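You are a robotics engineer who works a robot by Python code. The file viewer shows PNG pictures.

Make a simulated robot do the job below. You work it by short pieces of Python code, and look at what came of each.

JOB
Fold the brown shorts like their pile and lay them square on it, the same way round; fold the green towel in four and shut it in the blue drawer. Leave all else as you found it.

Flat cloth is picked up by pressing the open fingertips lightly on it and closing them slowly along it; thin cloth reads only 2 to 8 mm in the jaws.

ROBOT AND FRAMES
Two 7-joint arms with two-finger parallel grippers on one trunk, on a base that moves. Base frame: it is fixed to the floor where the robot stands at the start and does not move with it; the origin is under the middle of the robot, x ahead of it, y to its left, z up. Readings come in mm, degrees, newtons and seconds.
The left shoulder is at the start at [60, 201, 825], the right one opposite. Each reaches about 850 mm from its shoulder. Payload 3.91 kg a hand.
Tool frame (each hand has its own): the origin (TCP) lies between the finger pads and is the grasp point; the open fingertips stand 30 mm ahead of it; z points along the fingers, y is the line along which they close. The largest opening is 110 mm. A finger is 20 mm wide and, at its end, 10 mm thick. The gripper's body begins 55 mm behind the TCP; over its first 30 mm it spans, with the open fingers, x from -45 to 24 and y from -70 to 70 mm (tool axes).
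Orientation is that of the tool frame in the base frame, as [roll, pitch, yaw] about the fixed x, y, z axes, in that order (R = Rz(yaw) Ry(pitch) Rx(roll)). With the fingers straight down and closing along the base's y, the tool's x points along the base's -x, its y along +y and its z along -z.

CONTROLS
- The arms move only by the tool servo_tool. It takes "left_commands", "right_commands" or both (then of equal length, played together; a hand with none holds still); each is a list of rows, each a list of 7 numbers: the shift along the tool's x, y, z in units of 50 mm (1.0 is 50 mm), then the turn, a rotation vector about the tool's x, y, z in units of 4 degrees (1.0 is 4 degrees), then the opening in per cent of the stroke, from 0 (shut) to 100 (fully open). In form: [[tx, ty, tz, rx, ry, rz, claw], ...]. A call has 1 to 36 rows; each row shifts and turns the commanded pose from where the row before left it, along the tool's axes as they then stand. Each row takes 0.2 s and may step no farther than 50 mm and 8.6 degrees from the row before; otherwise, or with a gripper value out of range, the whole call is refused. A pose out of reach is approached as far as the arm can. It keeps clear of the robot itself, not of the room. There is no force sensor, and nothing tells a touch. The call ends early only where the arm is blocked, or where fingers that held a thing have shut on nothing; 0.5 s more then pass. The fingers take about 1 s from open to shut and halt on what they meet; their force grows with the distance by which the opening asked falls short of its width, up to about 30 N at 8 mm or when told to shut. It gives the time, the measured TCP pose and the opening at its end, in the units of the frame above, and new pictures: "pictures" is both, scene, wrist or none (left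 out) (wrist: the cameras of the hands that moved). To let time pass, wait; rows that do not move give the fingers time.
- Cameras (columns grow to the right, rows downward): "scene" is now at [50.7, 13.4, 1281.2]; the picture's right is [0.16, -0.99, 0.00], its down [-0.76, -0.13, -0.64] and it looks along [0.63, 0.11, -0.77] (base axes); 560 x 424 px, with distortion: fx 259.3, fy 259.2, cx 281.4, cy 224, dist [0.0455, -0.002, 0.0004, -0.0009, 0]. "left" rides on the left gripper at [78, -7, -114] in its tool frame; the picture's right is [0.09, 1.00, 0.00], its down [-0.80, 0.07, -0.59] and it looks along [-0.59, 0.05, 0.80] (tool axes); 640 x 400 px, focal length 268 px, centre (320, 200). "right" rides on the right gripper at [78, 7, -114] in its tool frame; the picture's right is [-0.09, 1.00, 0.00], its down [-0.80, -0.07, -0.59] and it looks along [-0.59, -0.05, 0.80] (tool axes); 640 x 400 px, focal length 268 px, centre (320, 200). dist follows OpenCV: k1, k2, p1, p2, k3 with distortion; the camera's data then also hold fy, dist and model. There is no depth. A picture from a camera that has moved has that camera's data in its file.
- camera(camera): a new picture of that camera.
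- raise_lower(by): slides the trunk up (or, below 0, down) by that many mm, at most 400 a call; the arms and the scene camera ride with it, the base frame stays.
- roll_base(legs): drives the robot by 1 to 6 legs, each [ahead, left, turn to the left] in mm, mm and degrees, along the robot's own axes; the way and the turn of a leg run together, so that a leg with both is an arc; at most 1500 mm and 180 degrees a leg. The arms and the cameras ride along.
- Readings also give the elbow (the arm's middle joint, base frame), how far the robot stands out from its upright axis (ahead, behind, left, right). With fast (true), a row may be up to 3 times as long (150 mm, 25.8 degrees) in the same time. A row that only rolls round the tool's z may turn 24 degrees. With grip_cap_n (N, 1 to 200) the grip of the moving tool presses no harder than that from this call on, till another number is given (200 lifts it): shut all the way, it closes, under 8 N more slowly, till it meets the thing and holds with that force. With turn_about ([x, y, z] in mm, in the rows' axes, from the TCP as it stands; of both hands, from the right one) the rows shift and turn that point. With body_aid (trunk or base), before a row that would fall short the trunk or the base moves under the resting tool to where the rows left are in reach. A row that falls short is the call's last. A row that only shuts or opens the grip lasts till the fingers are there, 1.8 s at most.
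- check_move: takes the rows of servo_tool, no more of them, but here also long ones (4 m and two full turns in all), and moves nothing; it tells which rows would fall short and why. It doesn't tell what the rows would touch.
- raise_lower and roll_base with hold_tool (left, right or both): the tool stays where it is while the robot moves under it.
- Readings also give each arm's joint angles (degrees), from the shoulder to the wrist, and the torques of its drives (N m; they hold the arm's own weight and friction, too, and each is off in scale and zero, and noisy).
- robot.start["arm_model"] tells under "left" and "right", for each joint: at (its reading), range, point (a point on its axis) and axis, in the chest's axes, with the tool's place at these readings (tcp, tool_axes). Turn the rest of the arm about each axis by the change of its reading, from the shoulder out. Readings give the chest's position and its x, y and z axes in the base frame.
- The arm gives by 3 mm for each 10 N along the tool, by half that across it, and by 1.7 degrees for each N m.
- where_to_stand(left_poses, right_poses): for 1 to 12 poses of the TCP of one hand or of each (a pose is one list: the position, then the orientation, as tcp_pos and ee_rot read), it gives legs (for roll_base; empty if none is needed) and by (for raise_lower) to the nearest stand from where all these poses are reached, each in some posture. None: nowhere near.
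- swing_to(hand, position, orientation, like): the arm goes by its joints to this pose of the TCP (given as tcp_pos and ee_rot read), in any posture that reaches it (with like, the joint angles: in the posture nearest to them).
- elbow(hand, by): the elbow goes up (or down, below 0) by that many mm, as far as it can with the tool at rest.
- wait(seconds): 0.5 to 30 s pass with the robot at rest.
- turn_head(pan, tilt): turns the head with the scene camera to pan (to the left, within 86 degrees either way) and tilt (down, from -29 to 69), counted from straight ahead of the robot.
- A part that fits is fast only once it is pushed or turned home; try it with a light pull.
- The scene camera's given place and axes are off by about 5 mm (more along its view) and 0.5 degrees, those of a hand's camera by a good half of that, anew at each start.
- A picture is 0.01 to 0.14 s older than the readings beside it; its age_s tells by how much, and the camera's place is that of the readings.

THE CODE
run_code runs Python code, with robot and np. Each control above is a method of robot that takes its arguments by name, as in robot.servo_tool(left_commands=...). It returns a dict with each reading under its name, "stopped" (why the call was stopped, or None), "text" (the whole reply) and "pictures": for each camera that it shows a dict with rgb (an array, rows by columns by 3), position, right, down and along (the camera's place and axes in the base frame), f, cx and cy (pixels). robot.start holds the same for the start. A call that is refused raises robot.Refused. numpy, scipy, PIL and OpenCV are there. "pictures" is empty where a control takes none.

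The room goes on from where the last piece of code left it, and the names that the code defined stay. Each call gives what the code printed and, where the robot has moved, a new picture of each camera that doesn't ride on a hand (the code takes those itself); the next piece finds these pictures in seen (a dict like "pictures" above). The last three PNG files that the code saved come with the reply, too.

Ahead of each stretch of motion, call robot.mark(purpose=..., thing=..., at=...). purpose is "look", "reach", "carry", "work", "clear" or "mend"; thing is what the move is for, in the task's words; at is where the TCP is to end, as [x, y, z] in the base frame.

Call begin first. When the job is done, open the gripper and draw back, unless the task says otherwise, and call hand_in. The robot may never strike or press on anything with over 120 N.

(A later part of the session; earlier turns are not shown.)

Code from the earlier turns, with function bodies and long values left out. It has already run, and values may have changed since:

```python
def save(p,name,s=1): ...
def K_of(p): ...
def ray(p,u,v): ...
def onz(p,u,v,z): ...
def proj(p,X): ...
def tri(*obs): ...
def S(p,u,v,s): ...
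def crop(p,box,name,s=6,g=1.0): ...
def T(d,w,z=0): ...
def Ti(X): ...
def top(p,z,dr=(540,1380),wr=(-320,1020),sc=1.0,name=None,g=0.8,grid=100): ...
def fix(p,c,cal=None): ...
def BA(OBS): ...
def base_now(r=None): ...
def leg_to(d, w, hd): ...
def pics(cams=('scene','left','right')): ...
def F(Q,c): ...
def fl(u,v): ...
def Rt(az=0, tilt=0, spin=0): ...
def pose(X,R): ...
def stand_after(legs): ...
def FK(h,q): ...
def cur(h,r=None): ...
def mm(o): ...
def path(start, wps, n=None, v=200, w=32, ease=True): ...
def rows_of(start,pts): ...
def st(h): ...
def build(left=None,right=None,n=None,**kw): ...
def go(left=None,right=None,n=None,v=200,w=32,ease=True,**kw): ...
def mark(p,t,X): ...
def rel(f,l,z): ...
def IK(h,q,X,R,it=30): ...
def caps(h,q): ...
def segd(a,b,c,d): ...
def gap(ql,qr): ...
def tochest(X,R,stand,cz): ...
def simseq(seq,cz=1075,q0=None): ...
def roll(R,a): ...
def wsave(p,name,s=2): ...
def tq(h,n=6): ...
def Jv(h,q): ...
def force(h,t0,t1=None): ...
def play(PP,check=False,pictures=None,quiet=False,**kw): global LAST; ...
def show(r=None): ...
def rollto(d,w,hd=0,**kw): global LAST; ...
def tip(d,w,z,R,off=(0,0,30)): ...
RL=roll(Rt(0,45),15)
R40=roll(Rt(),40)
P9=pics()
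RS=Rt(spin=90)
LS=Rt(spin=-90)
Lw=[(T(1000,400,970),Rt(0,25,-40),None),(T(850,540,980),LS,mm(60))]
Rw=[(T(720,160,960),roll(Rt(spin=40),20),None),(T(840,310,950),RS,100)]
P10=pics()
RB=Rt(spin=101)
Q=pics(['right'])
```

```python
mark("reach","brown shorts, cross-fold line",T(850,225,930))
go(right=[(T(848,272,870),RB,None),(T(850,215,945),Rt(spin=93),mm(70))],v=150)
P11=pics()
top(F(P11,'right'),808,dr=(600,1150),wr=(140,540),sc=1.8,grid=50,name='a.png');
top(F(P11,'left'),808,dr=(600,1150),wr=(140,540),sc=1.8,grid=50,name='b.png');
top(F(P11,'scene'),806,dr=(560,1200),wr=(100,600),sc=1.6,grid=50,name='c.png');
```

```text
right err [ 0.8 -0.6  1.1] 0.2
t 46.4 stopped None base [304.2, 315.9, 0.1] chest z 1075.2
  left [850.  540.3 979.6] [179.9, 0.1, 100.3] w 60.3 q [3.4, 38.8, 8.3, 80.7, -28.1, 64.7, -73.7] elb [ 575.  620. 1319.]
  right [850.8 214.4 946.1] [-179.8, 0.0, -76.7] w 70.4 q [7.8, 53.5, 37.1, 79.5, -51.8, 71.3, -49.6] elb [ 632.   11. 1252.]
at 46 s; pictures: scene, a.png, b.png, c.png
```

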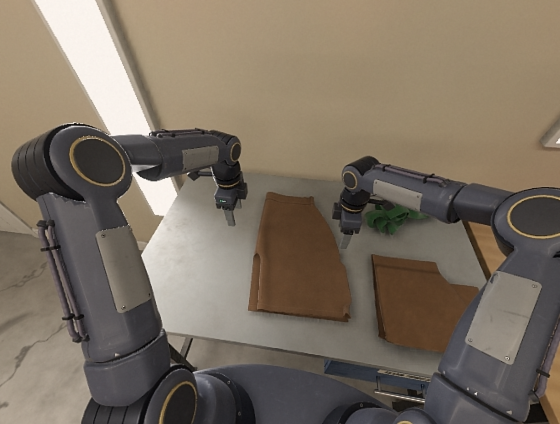

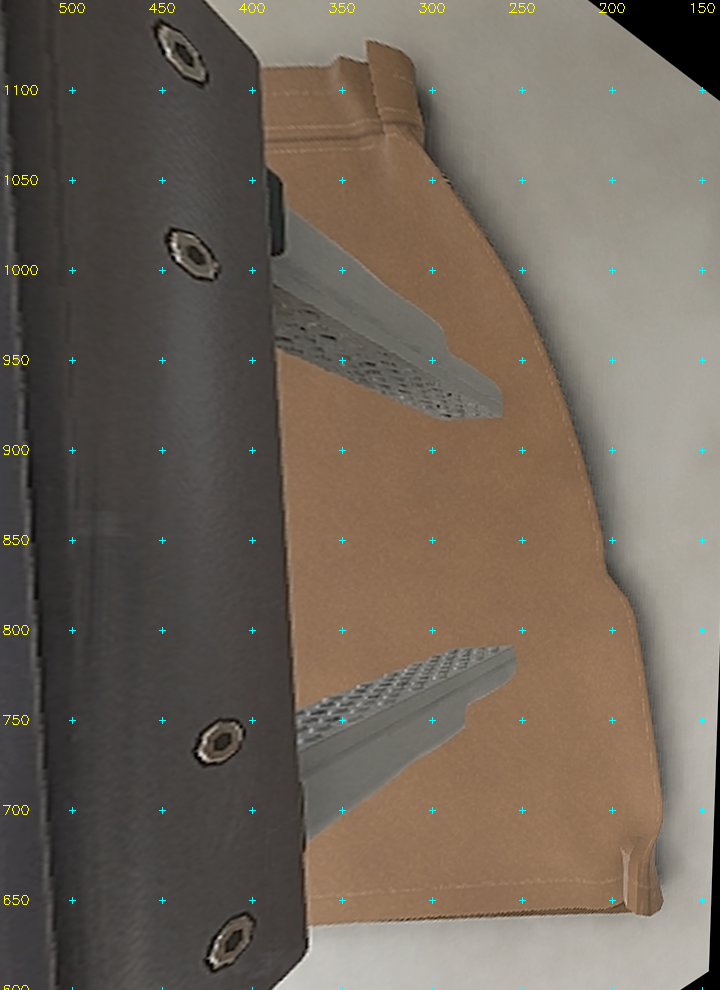

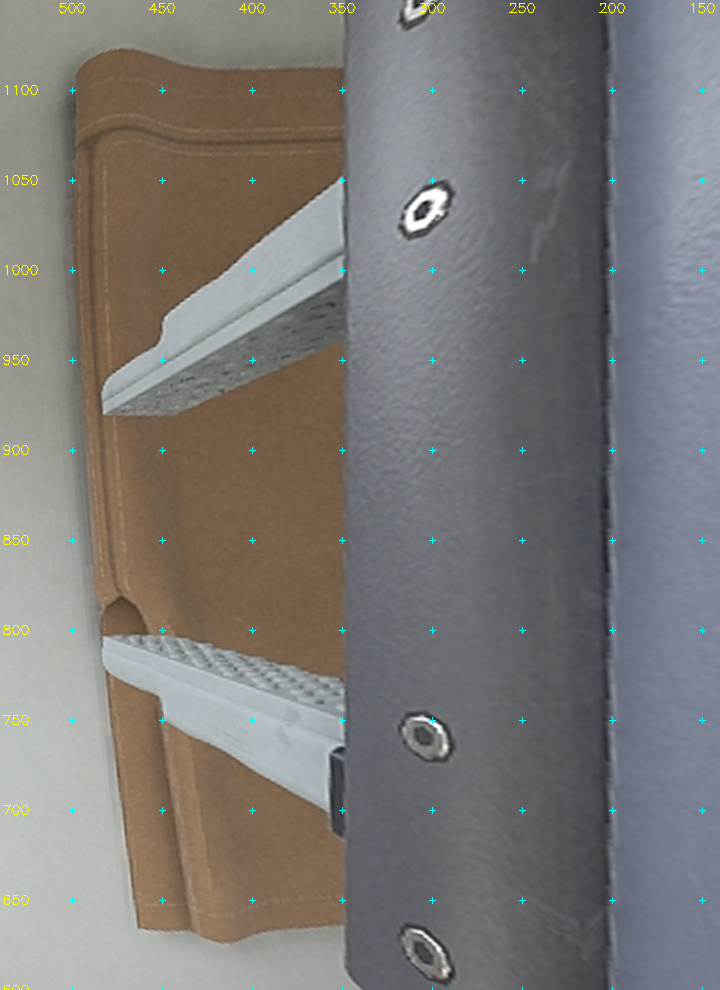

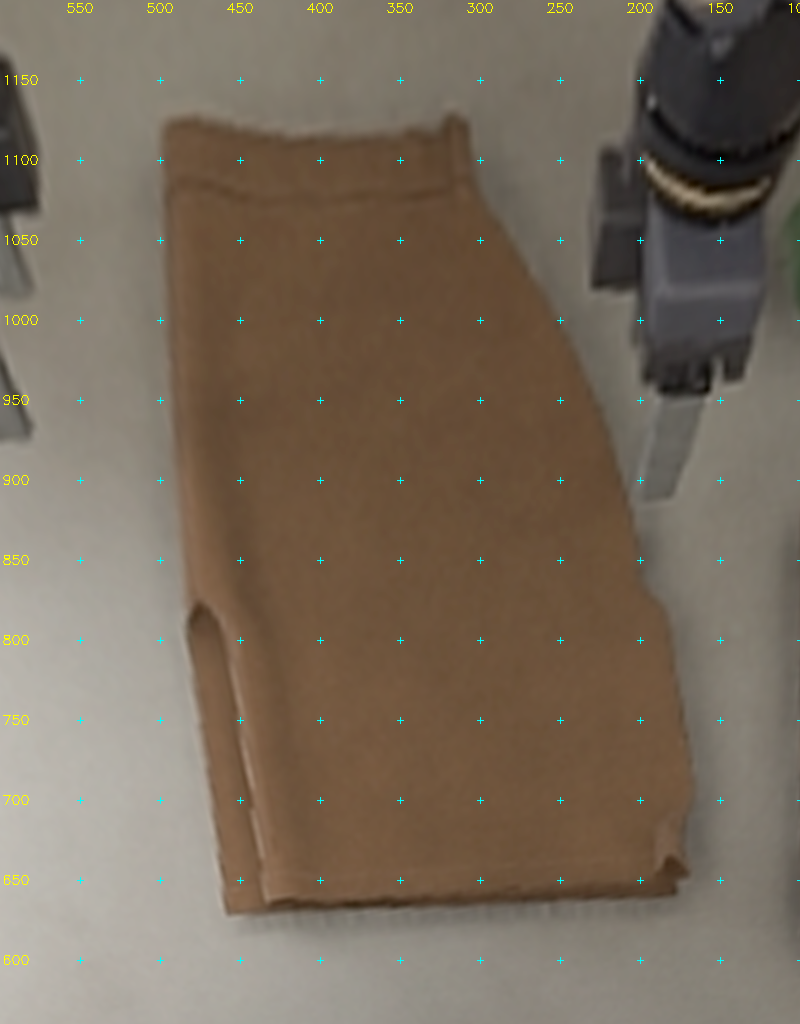

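```python
LS=Rt(spin=-87.5);RS=Rt(spin=92.5)
mark("reach","brown shorts, cross-fold line",T(852,246,831))
Lw=[(T(844,450,890),LS,mm(64)),(T(843,440,855),LS,None),(T(843,440,830),LS,None)]
Rw=[(T(852,242,890),RS,mm(64)),(T(852,246,855),RS,None),(T(852,246,830),RS,None)]
go(left=Lw,right=Rw,v=110)
Q=pics();wsave(Q['right'],'right.png');wsave(Q['left'],'left.png')
```

```text
left err [-0.  -0.4  4.1] 0.2
right err [ 0.9 -0.6  4.1] 0.1
t 48.7 stopped None base [304.1, 315.9, 0.1] chest z 1076.2
  left [843.  439.6 834.1] [180.0, -0.1, 103.0] w 63.2 q [-4.8, 57.6, 3.8, 83.5, -33.0, 46.5, -55.7] elb [ 648.  557. 1255.]
  right [852.9 245.4 834.1] [-179.9, 0.0, -77.2] w 64.4 q [5.6, 66.6, 31.2, 77.7, -58.7, 60.8, -43.6] elb [ 672.   40. 1192.]
at 49 s; pictures: scene, right.png, left.png
```

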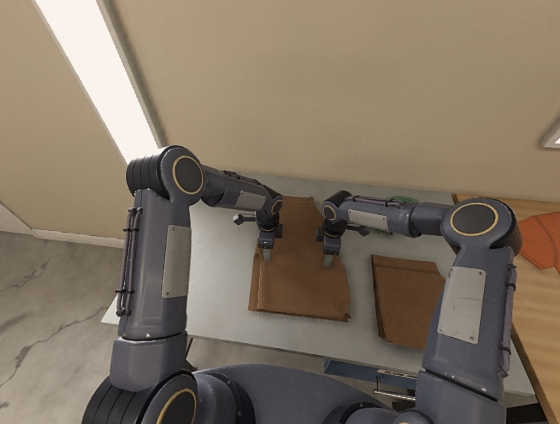

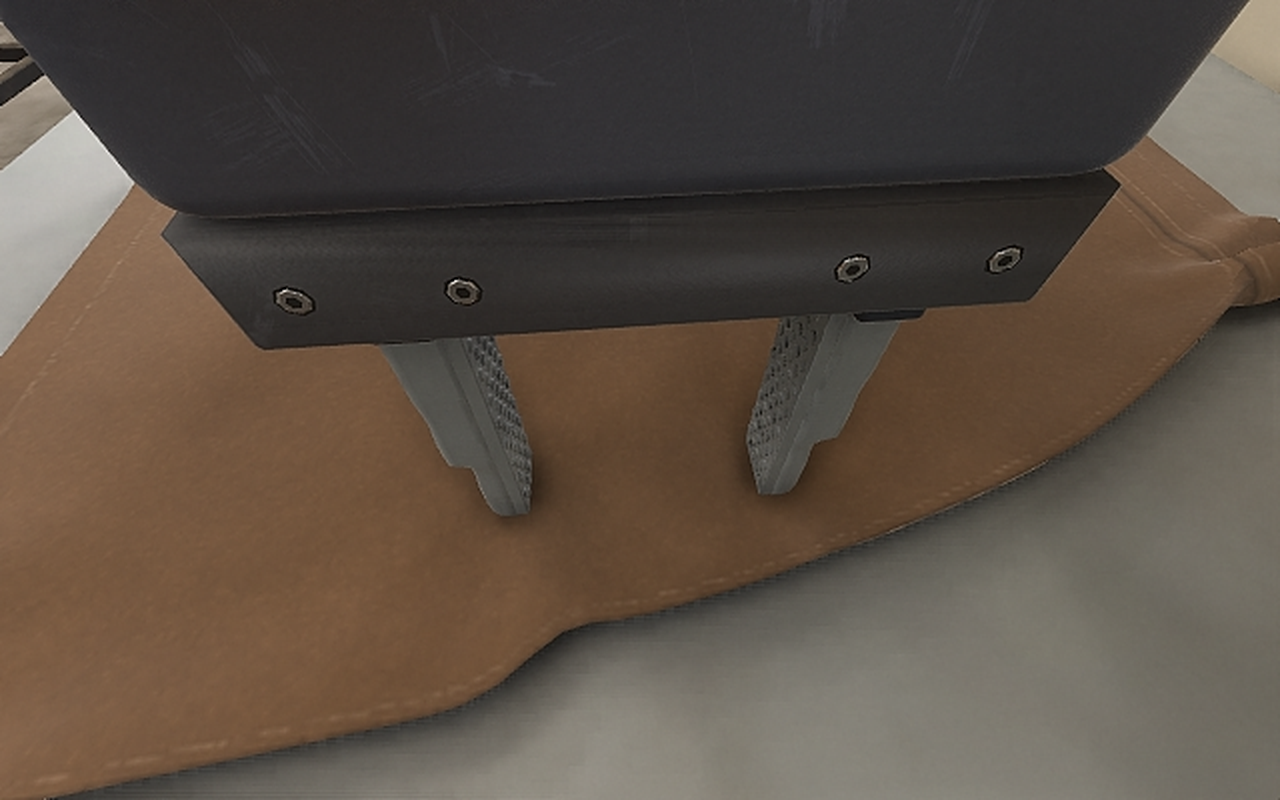

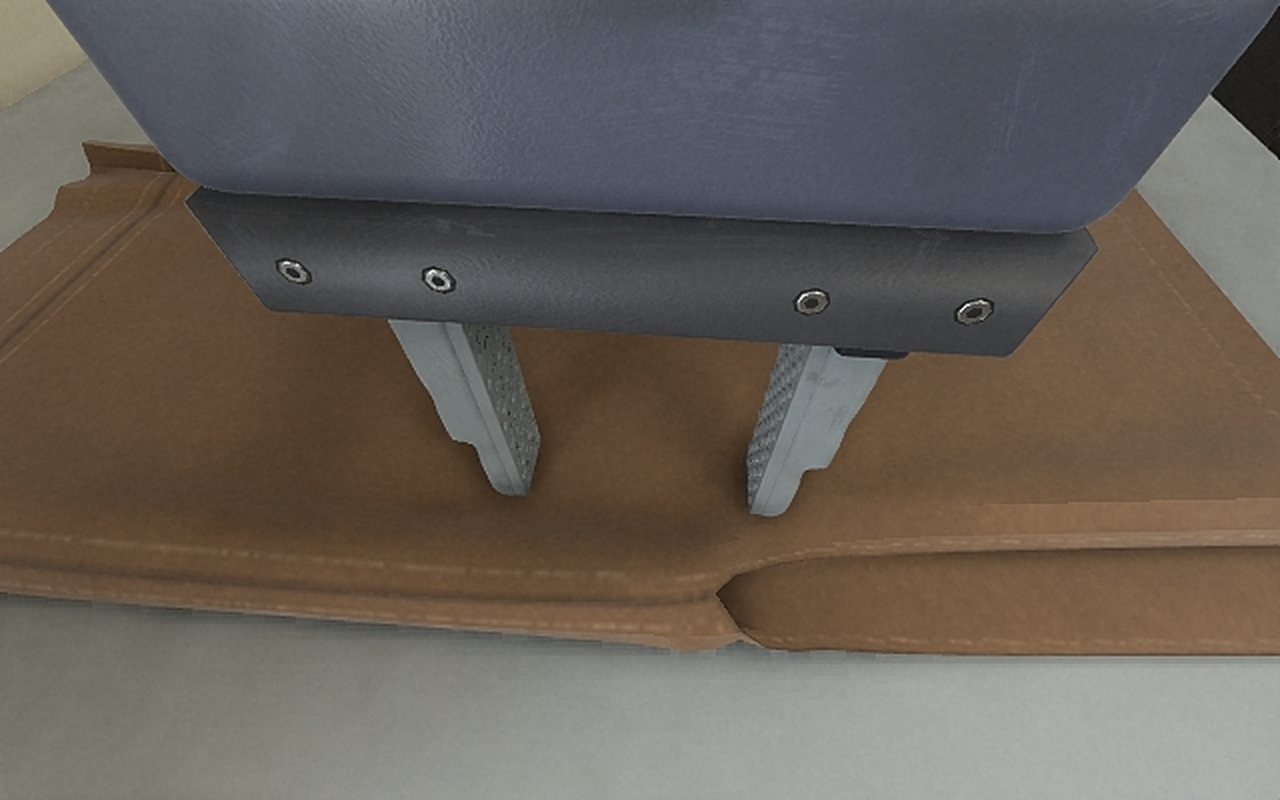

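```python
mark("work","brown shorts, cross fold",T(852,246,834))
go(left=[(None,None,0)],right=[(None,None,0)],n=11,ease=False,quiet=True)
go(left=[(None,None,0)],right=[(None,None,0)],n=2)
Q=pics();wsave(Q['right'],'right.png');wsave(Q['left'],'left.png')
crop(Q['scene'],(220,170,400,340),'a.png',6,0.7)
```

```text
left err [ 1.2 -1.1  4.7] 0.6
right err [2.4 0.1 4.3] 0.4
left err [ 1.2 -1.1  4.7] 0.6
right err [2.4 0.1 4.2] 0.4
t 53.8 stopped None base [304.1, 315.9, 0.1] chest z 1075.7
  left [844.2 438.9 834.7] [179.6, 0.4, 102.9] w 8.3 q [-4.5, 57.3, 4.1, 83.7, -32.9, 46.0, -56.0] elb [ 647.  559. 1255.]
  right [854.4 246.1 834.2] [-179.8, 0.3, -77.3] w 11.5 q [5.6, 66.6, 31.3, 77.5, -58.5, 60.6, -43.7] elb [ 672.   40. 1191.]
at 54 s; pictures: scene, right.png, left.png, a.png
```

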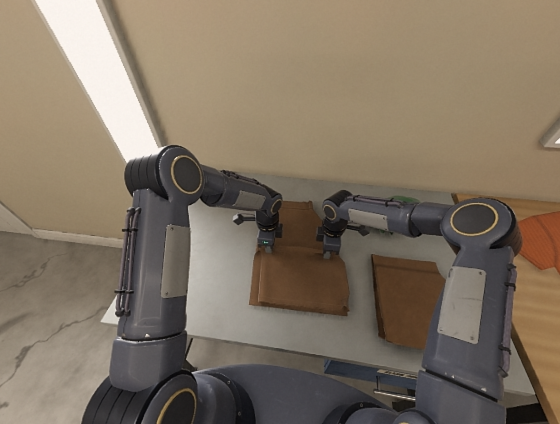

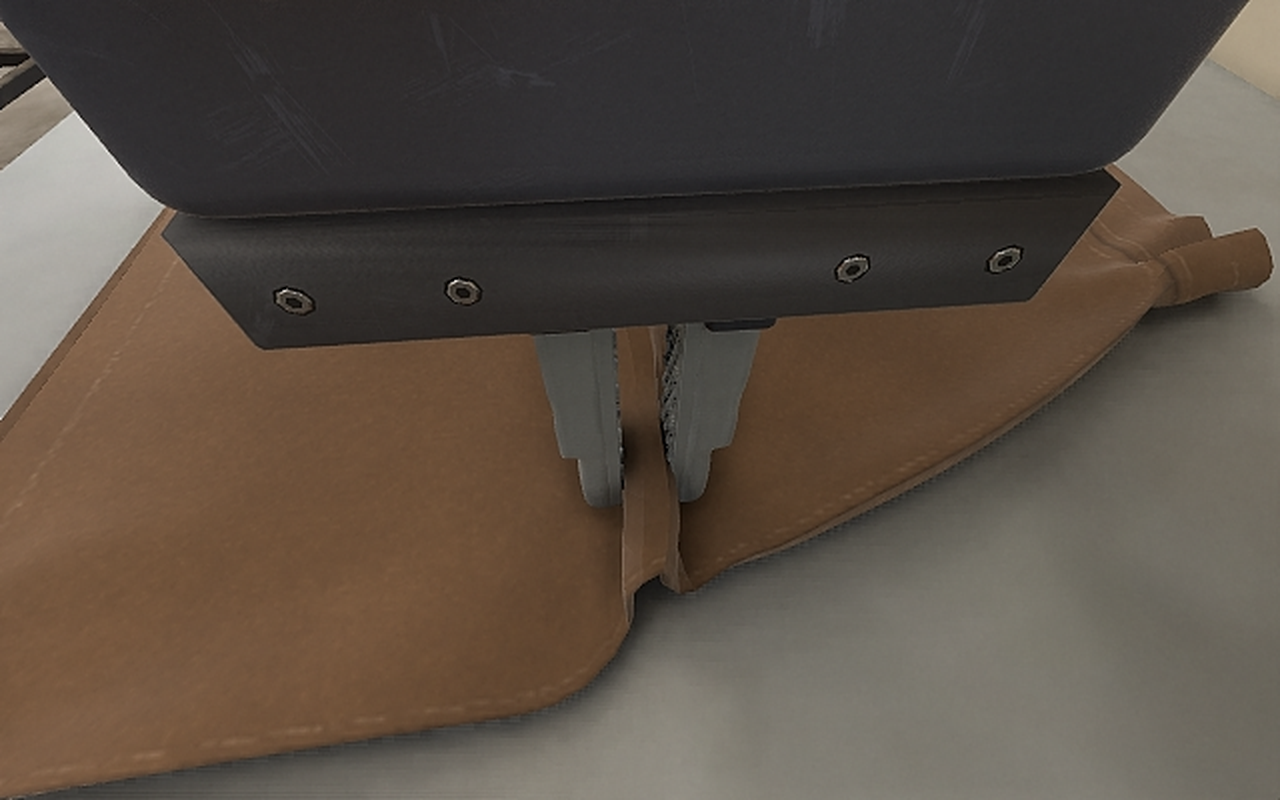

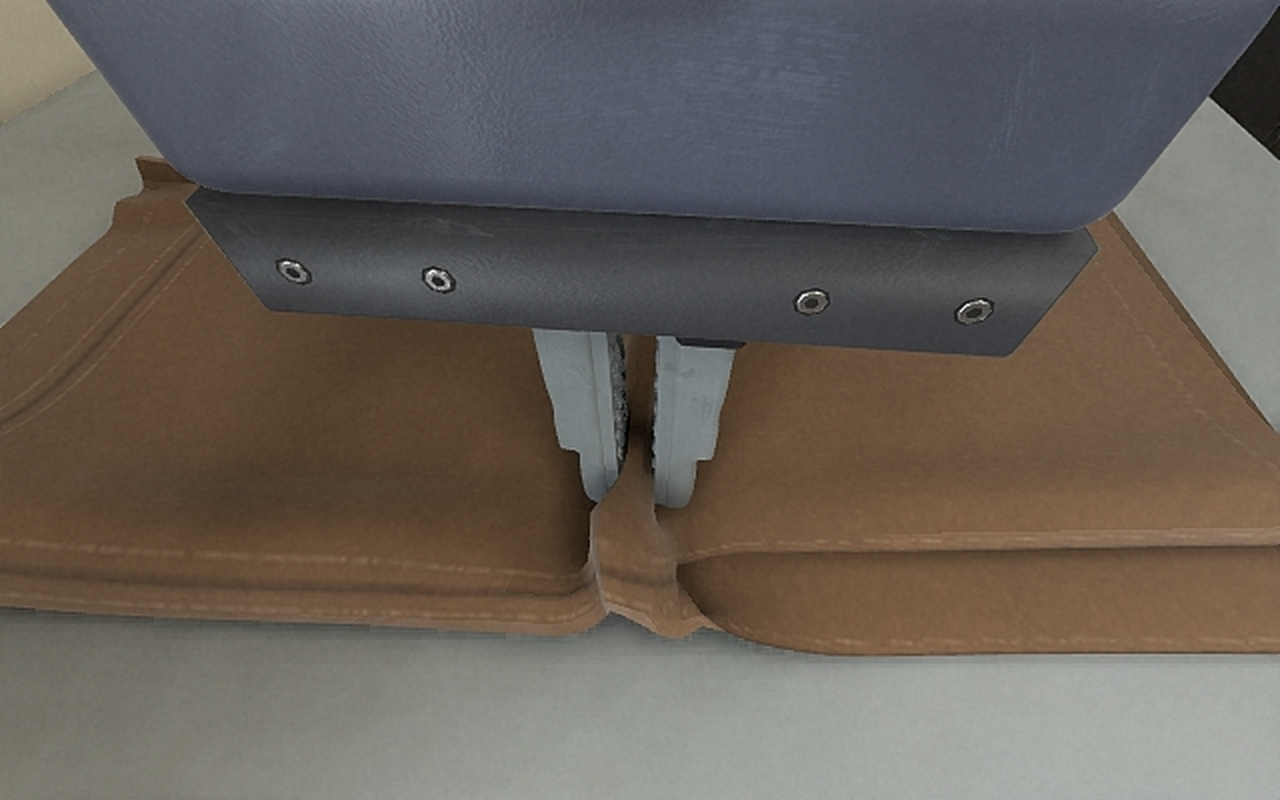

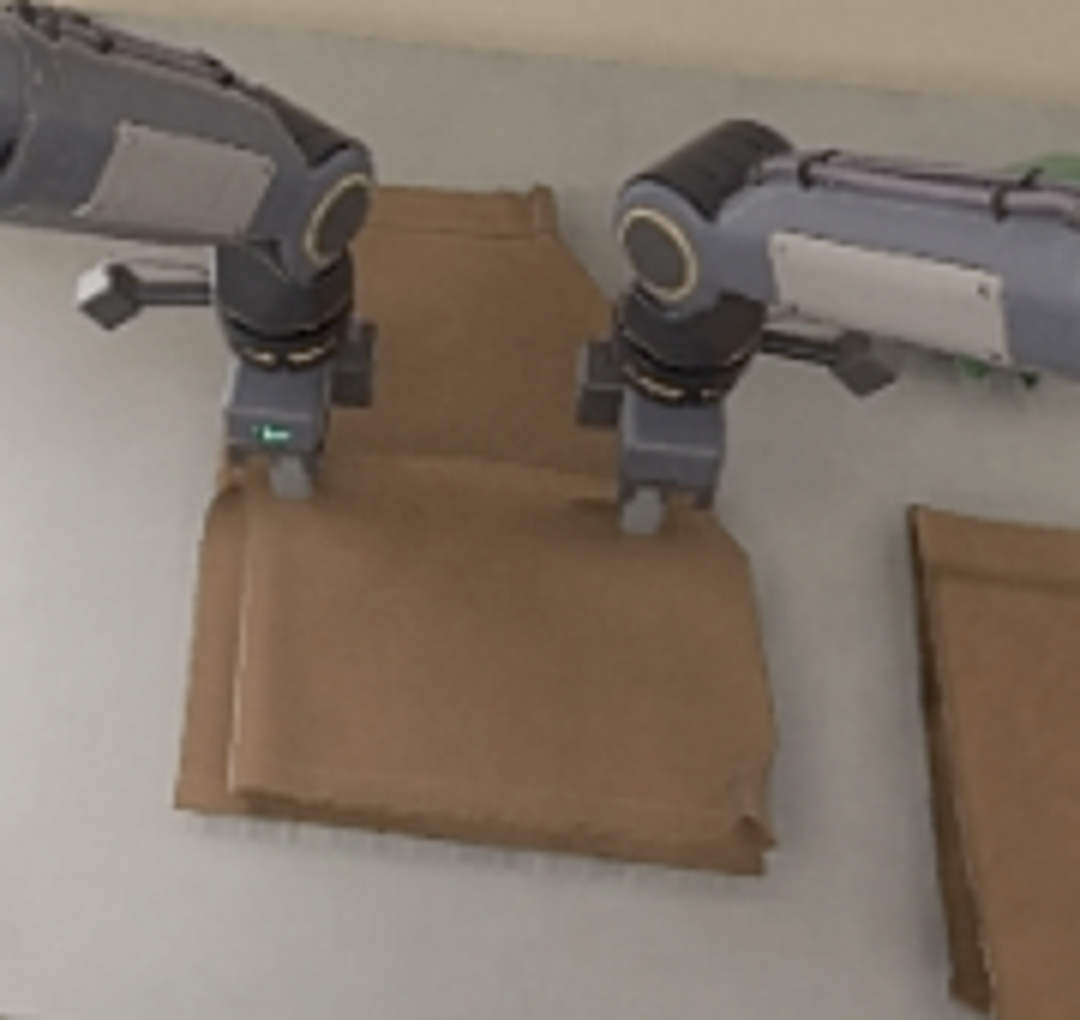

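```python
mark("carry","brown shorts",T(852,246,930))
go(left=[(T(843,440,925),None,None)],right=[(T(852,246,925),None,None)],v=90)
Q=pics();wsave(Q['right'],'right.png');wsave(Q['left'],'left.png')
crop(Q['scene'],(220,170,400,340),'a.png',6,0.7)
```

```text
left err [-0.4 -0.1 -1. ] 0.2
right err [ 0.7 -0.4  0.3] 0.2
t 56.1 stopped None base [304.2, 315.9, 0.1] chest z 1074.3
  left [842.6 439.9 924. ] [180.0, 0.2, 102.9] w 7.8 q [-6.4, 47.3, 6.9, 83.5, -29.6, 57.1, -58.0] elb [ 611.  570. 1299.]
  right [852.7 245.6 925.3] [179.9, 0.1, -77.4] w 11.5 q [4.4, 57.7, 36.1, 77.5, -52.9, 70.3, -45.9] elb [ 647.   32. 1237.]
at 56 s; pictures: scene, right.png, left.png, a.png
```

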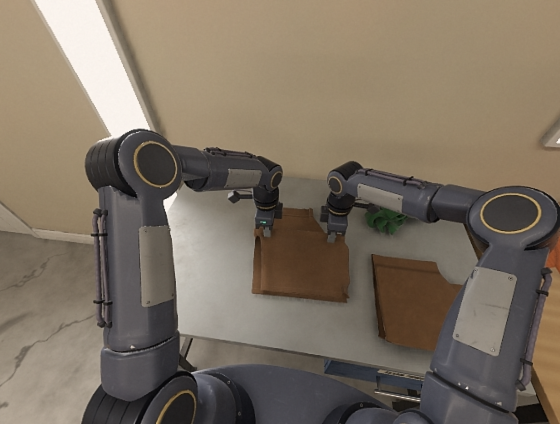

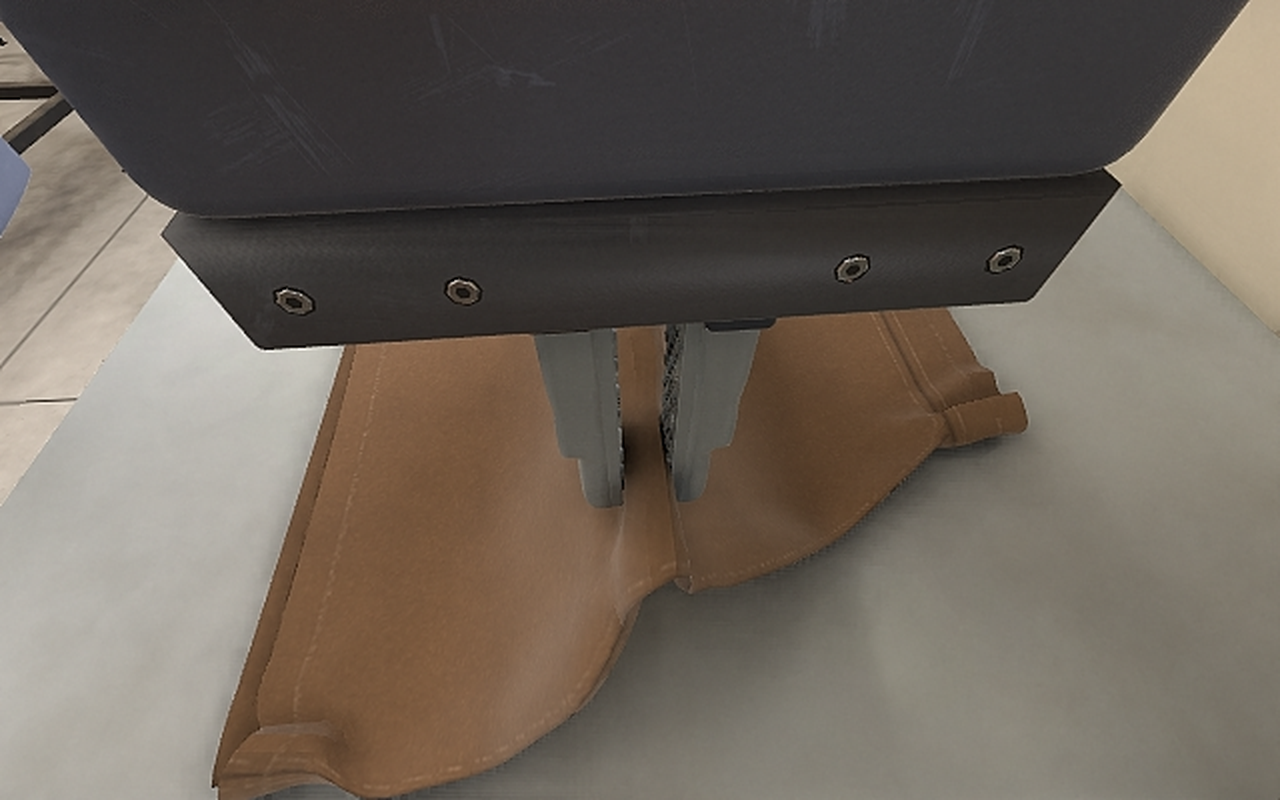

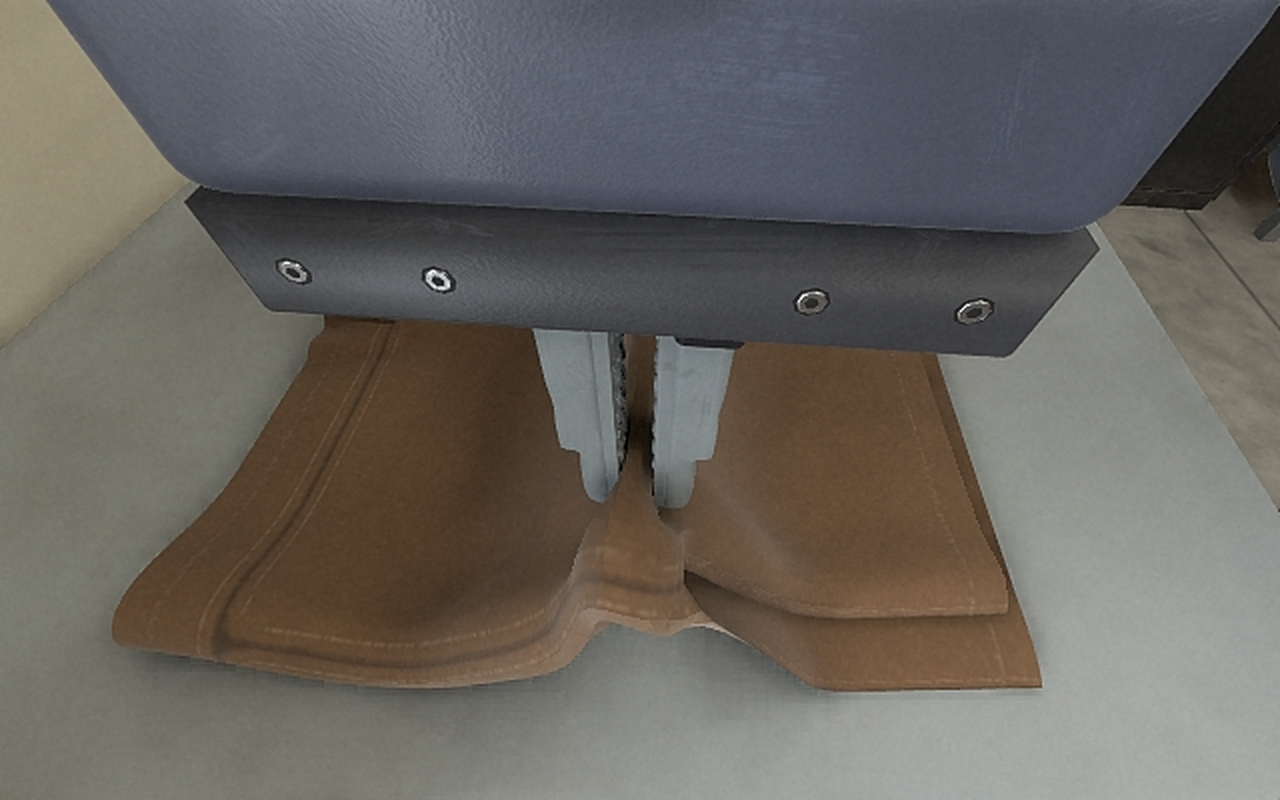

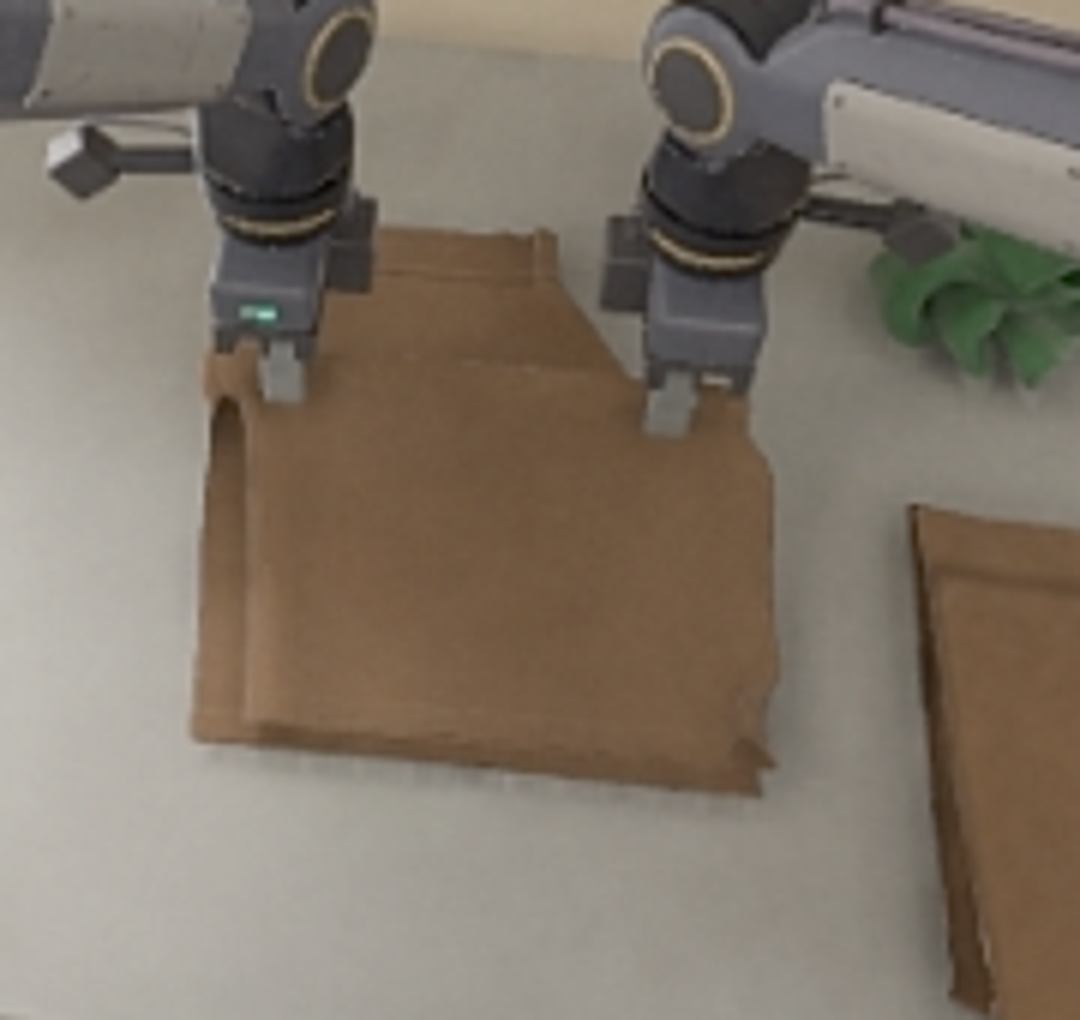

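```python
def pair(d,w,z,tilt,yaw,sep=194.2,g=None):
    a=np.radians(yaw);u=np.array([-np.sin(a),np.cos(a)])*sep/2
    return ((T(d+u[0],w+u[1],z),Rt(yaw,tilt,-90+yaw),g),(T(d-u[0],w-u[1],z),Rt(yaw,tilt,90+yaw),g))
def both(ps,**kw): return go(left=[p[0] for p in ps],right=[p[1] for p in ps],**kw)
mark("carry","brown shorts",T(770,-150,1140))
ps=[pair(850,343,1030,3,2.4),pair(875,338,1110,15,1.8),pair(935,325,1142,28,1.2)]
both(ps,check=True,v=130)
both(ps,v=130)
Q=pics();wsave(Q['right'],'right.png');wsave(Q['left'],'left.png')
crop(Q['scene'],(200,120,420,340),'a.png',5,0.7)
```

```text
every row is in reach
left err [-0.6 -0.4 -1.4] 0.2
right err [ 0.5 -0.2 -0.4] 0.2
t 59.0 stopped None base [304.1, 315.9, 0.1] chest z 1074.0
  left [ 932.3  421.7 1140.6] [152.1, 0.0, 101.3] w 7.6 q [-16.1, 36.0, 7.8, 67.8, -37.6, 60.6, -57.9] elb [ 555.  560. 1350.]
  right [ 937.5  227.7 1141.6] [-151.9, 0.2, -78.4] w 7.8 q [-1.6, 42.4, 38.6, 65.3, -58.5, 69.8, -50.9] elb [ 591.   35. 1311.]
at 59 s; pictures: scene, right.png, left.png, a.png
```

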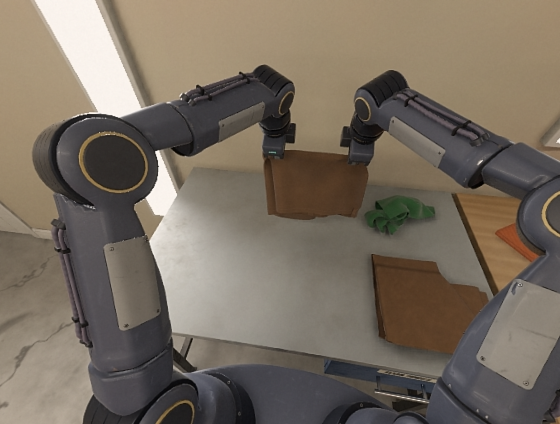

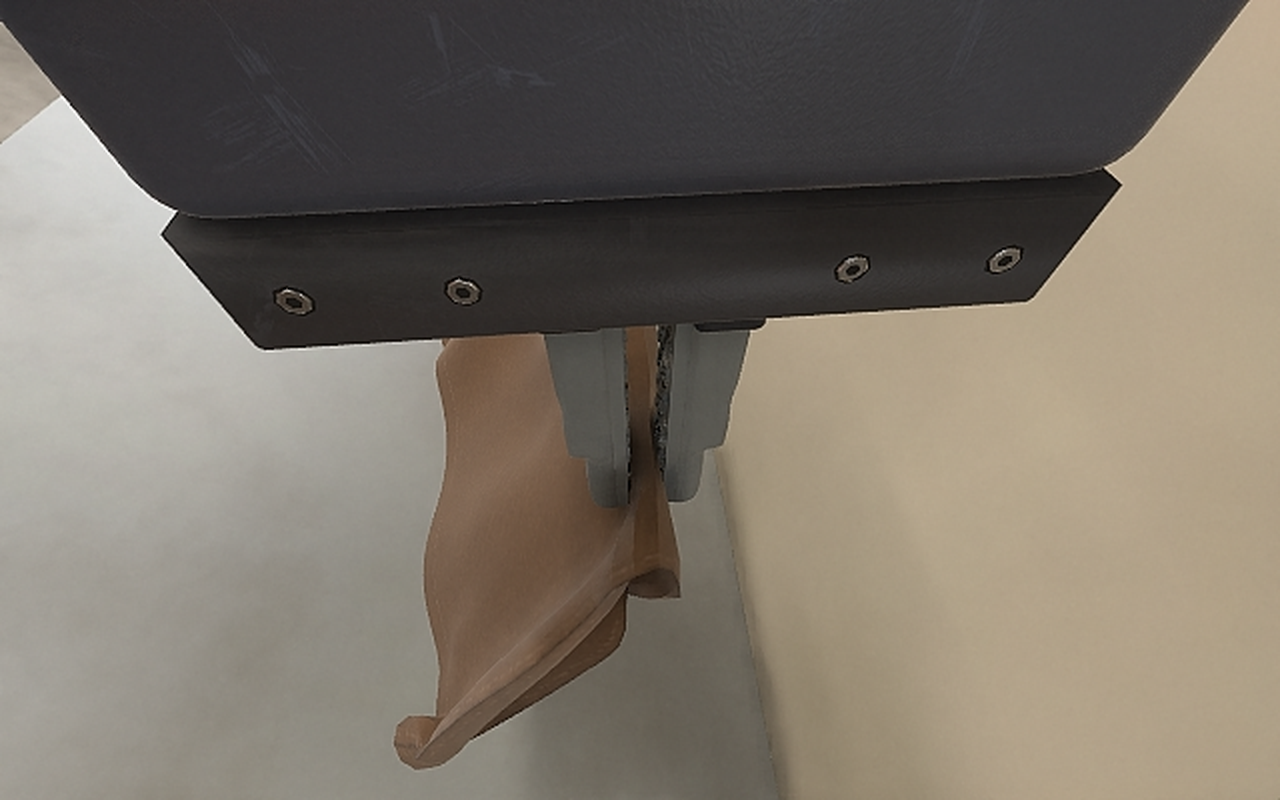

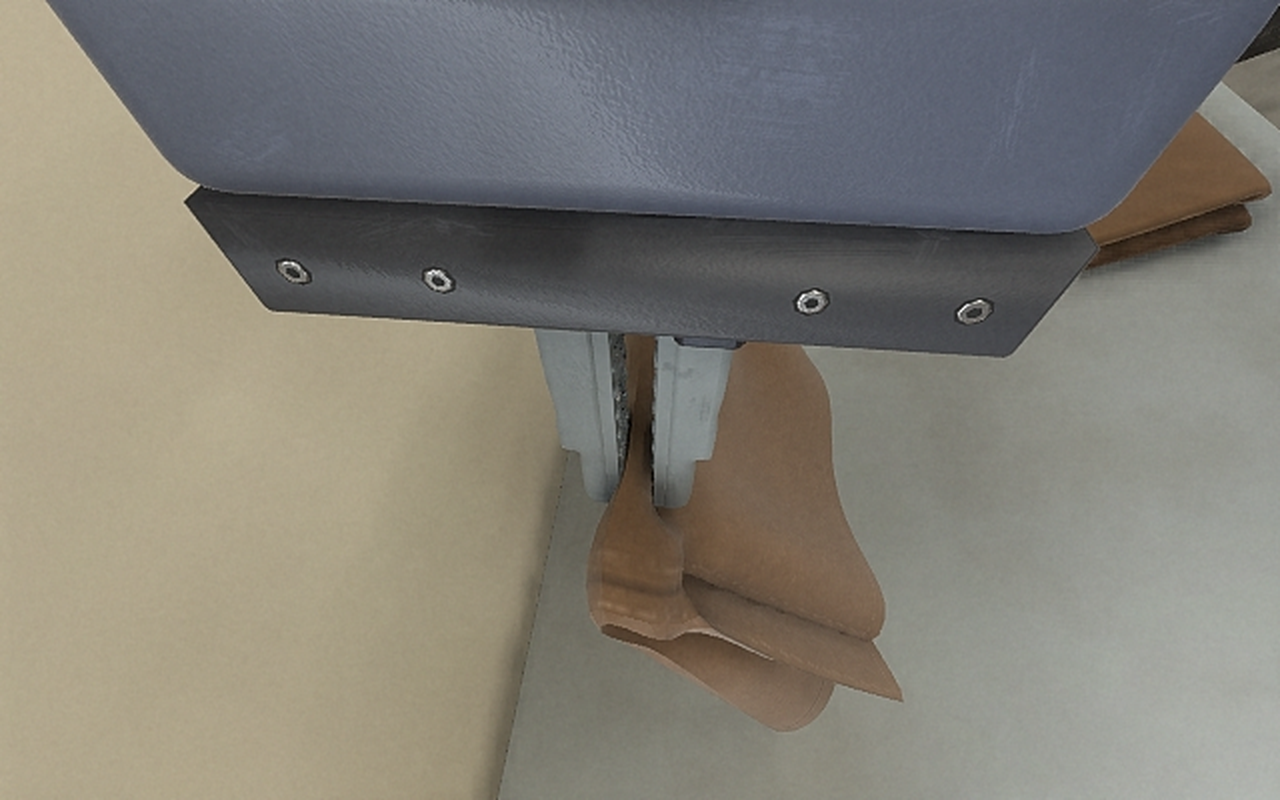

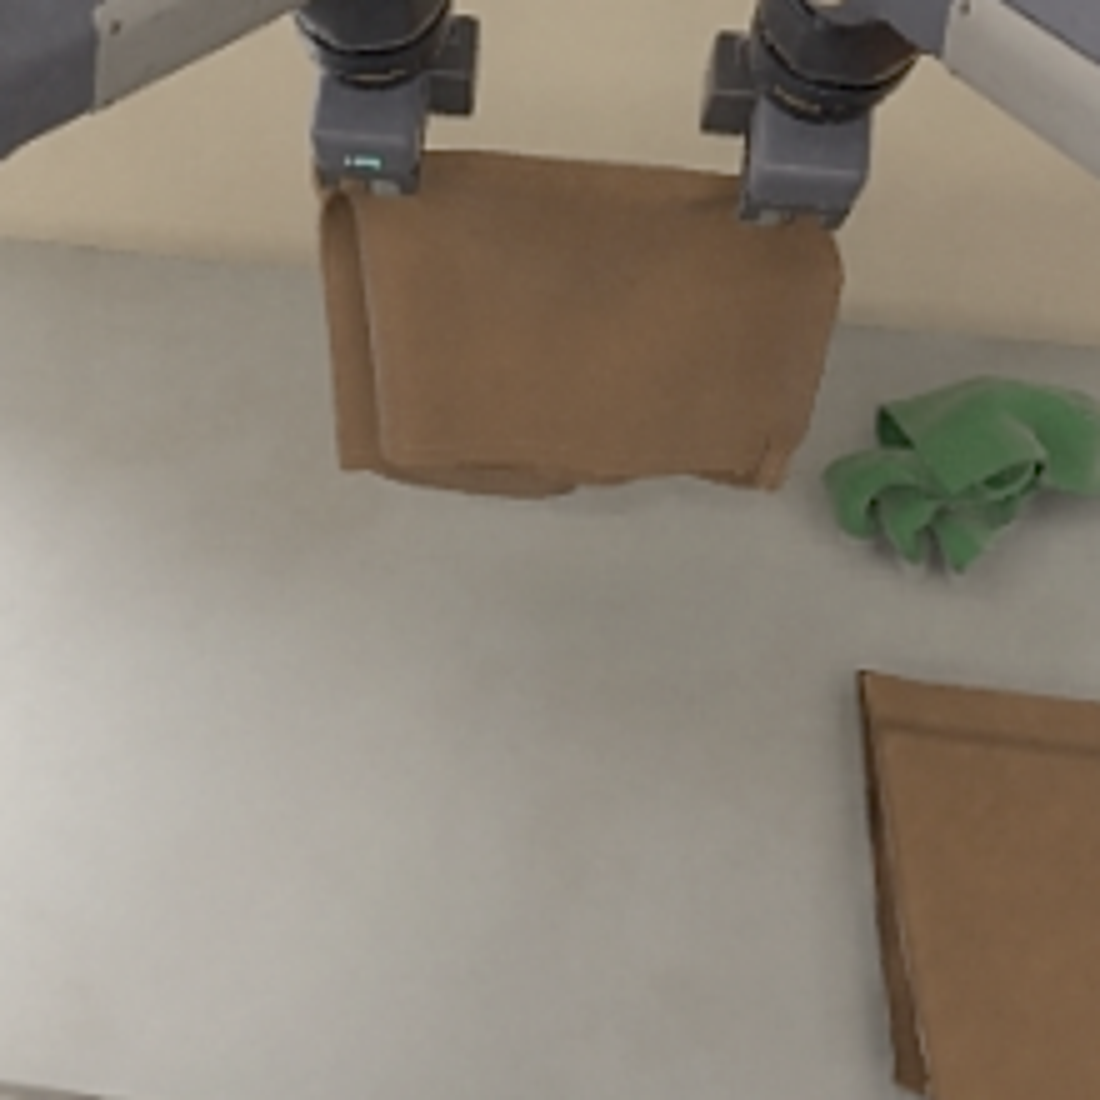

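```python
PTW1=Q
rollto(135,-64,0)
Q=pics();wsave(Q['right'],'right.png');wsave(Q['left'],'left.png')
save(Q['scene'],'a.png',2.5)
```

```text
t 65.4 stopped None base [132.9, -61.2, 0.0] chest z 1074.0
  left [ 758.9   43.1 1140.5] [152.0, 0.0, 101.3] w 7.6 q [-16.1, 36.0, 7.8, 67.8, -37.6, 60.5, -57.9] elb [ 381.  181. 1350.]
  right [ 764.  -150.6 1141.7] [-151.9, 0.2, -78.4] w 7.8 q [-1.6, 42.4, 38.6, 65.4, -58.5, 69.8, -50.8] elb [ 417. -343. 1311.]
at 66 s; pictures: scene, right.png, left.png, a.png
```

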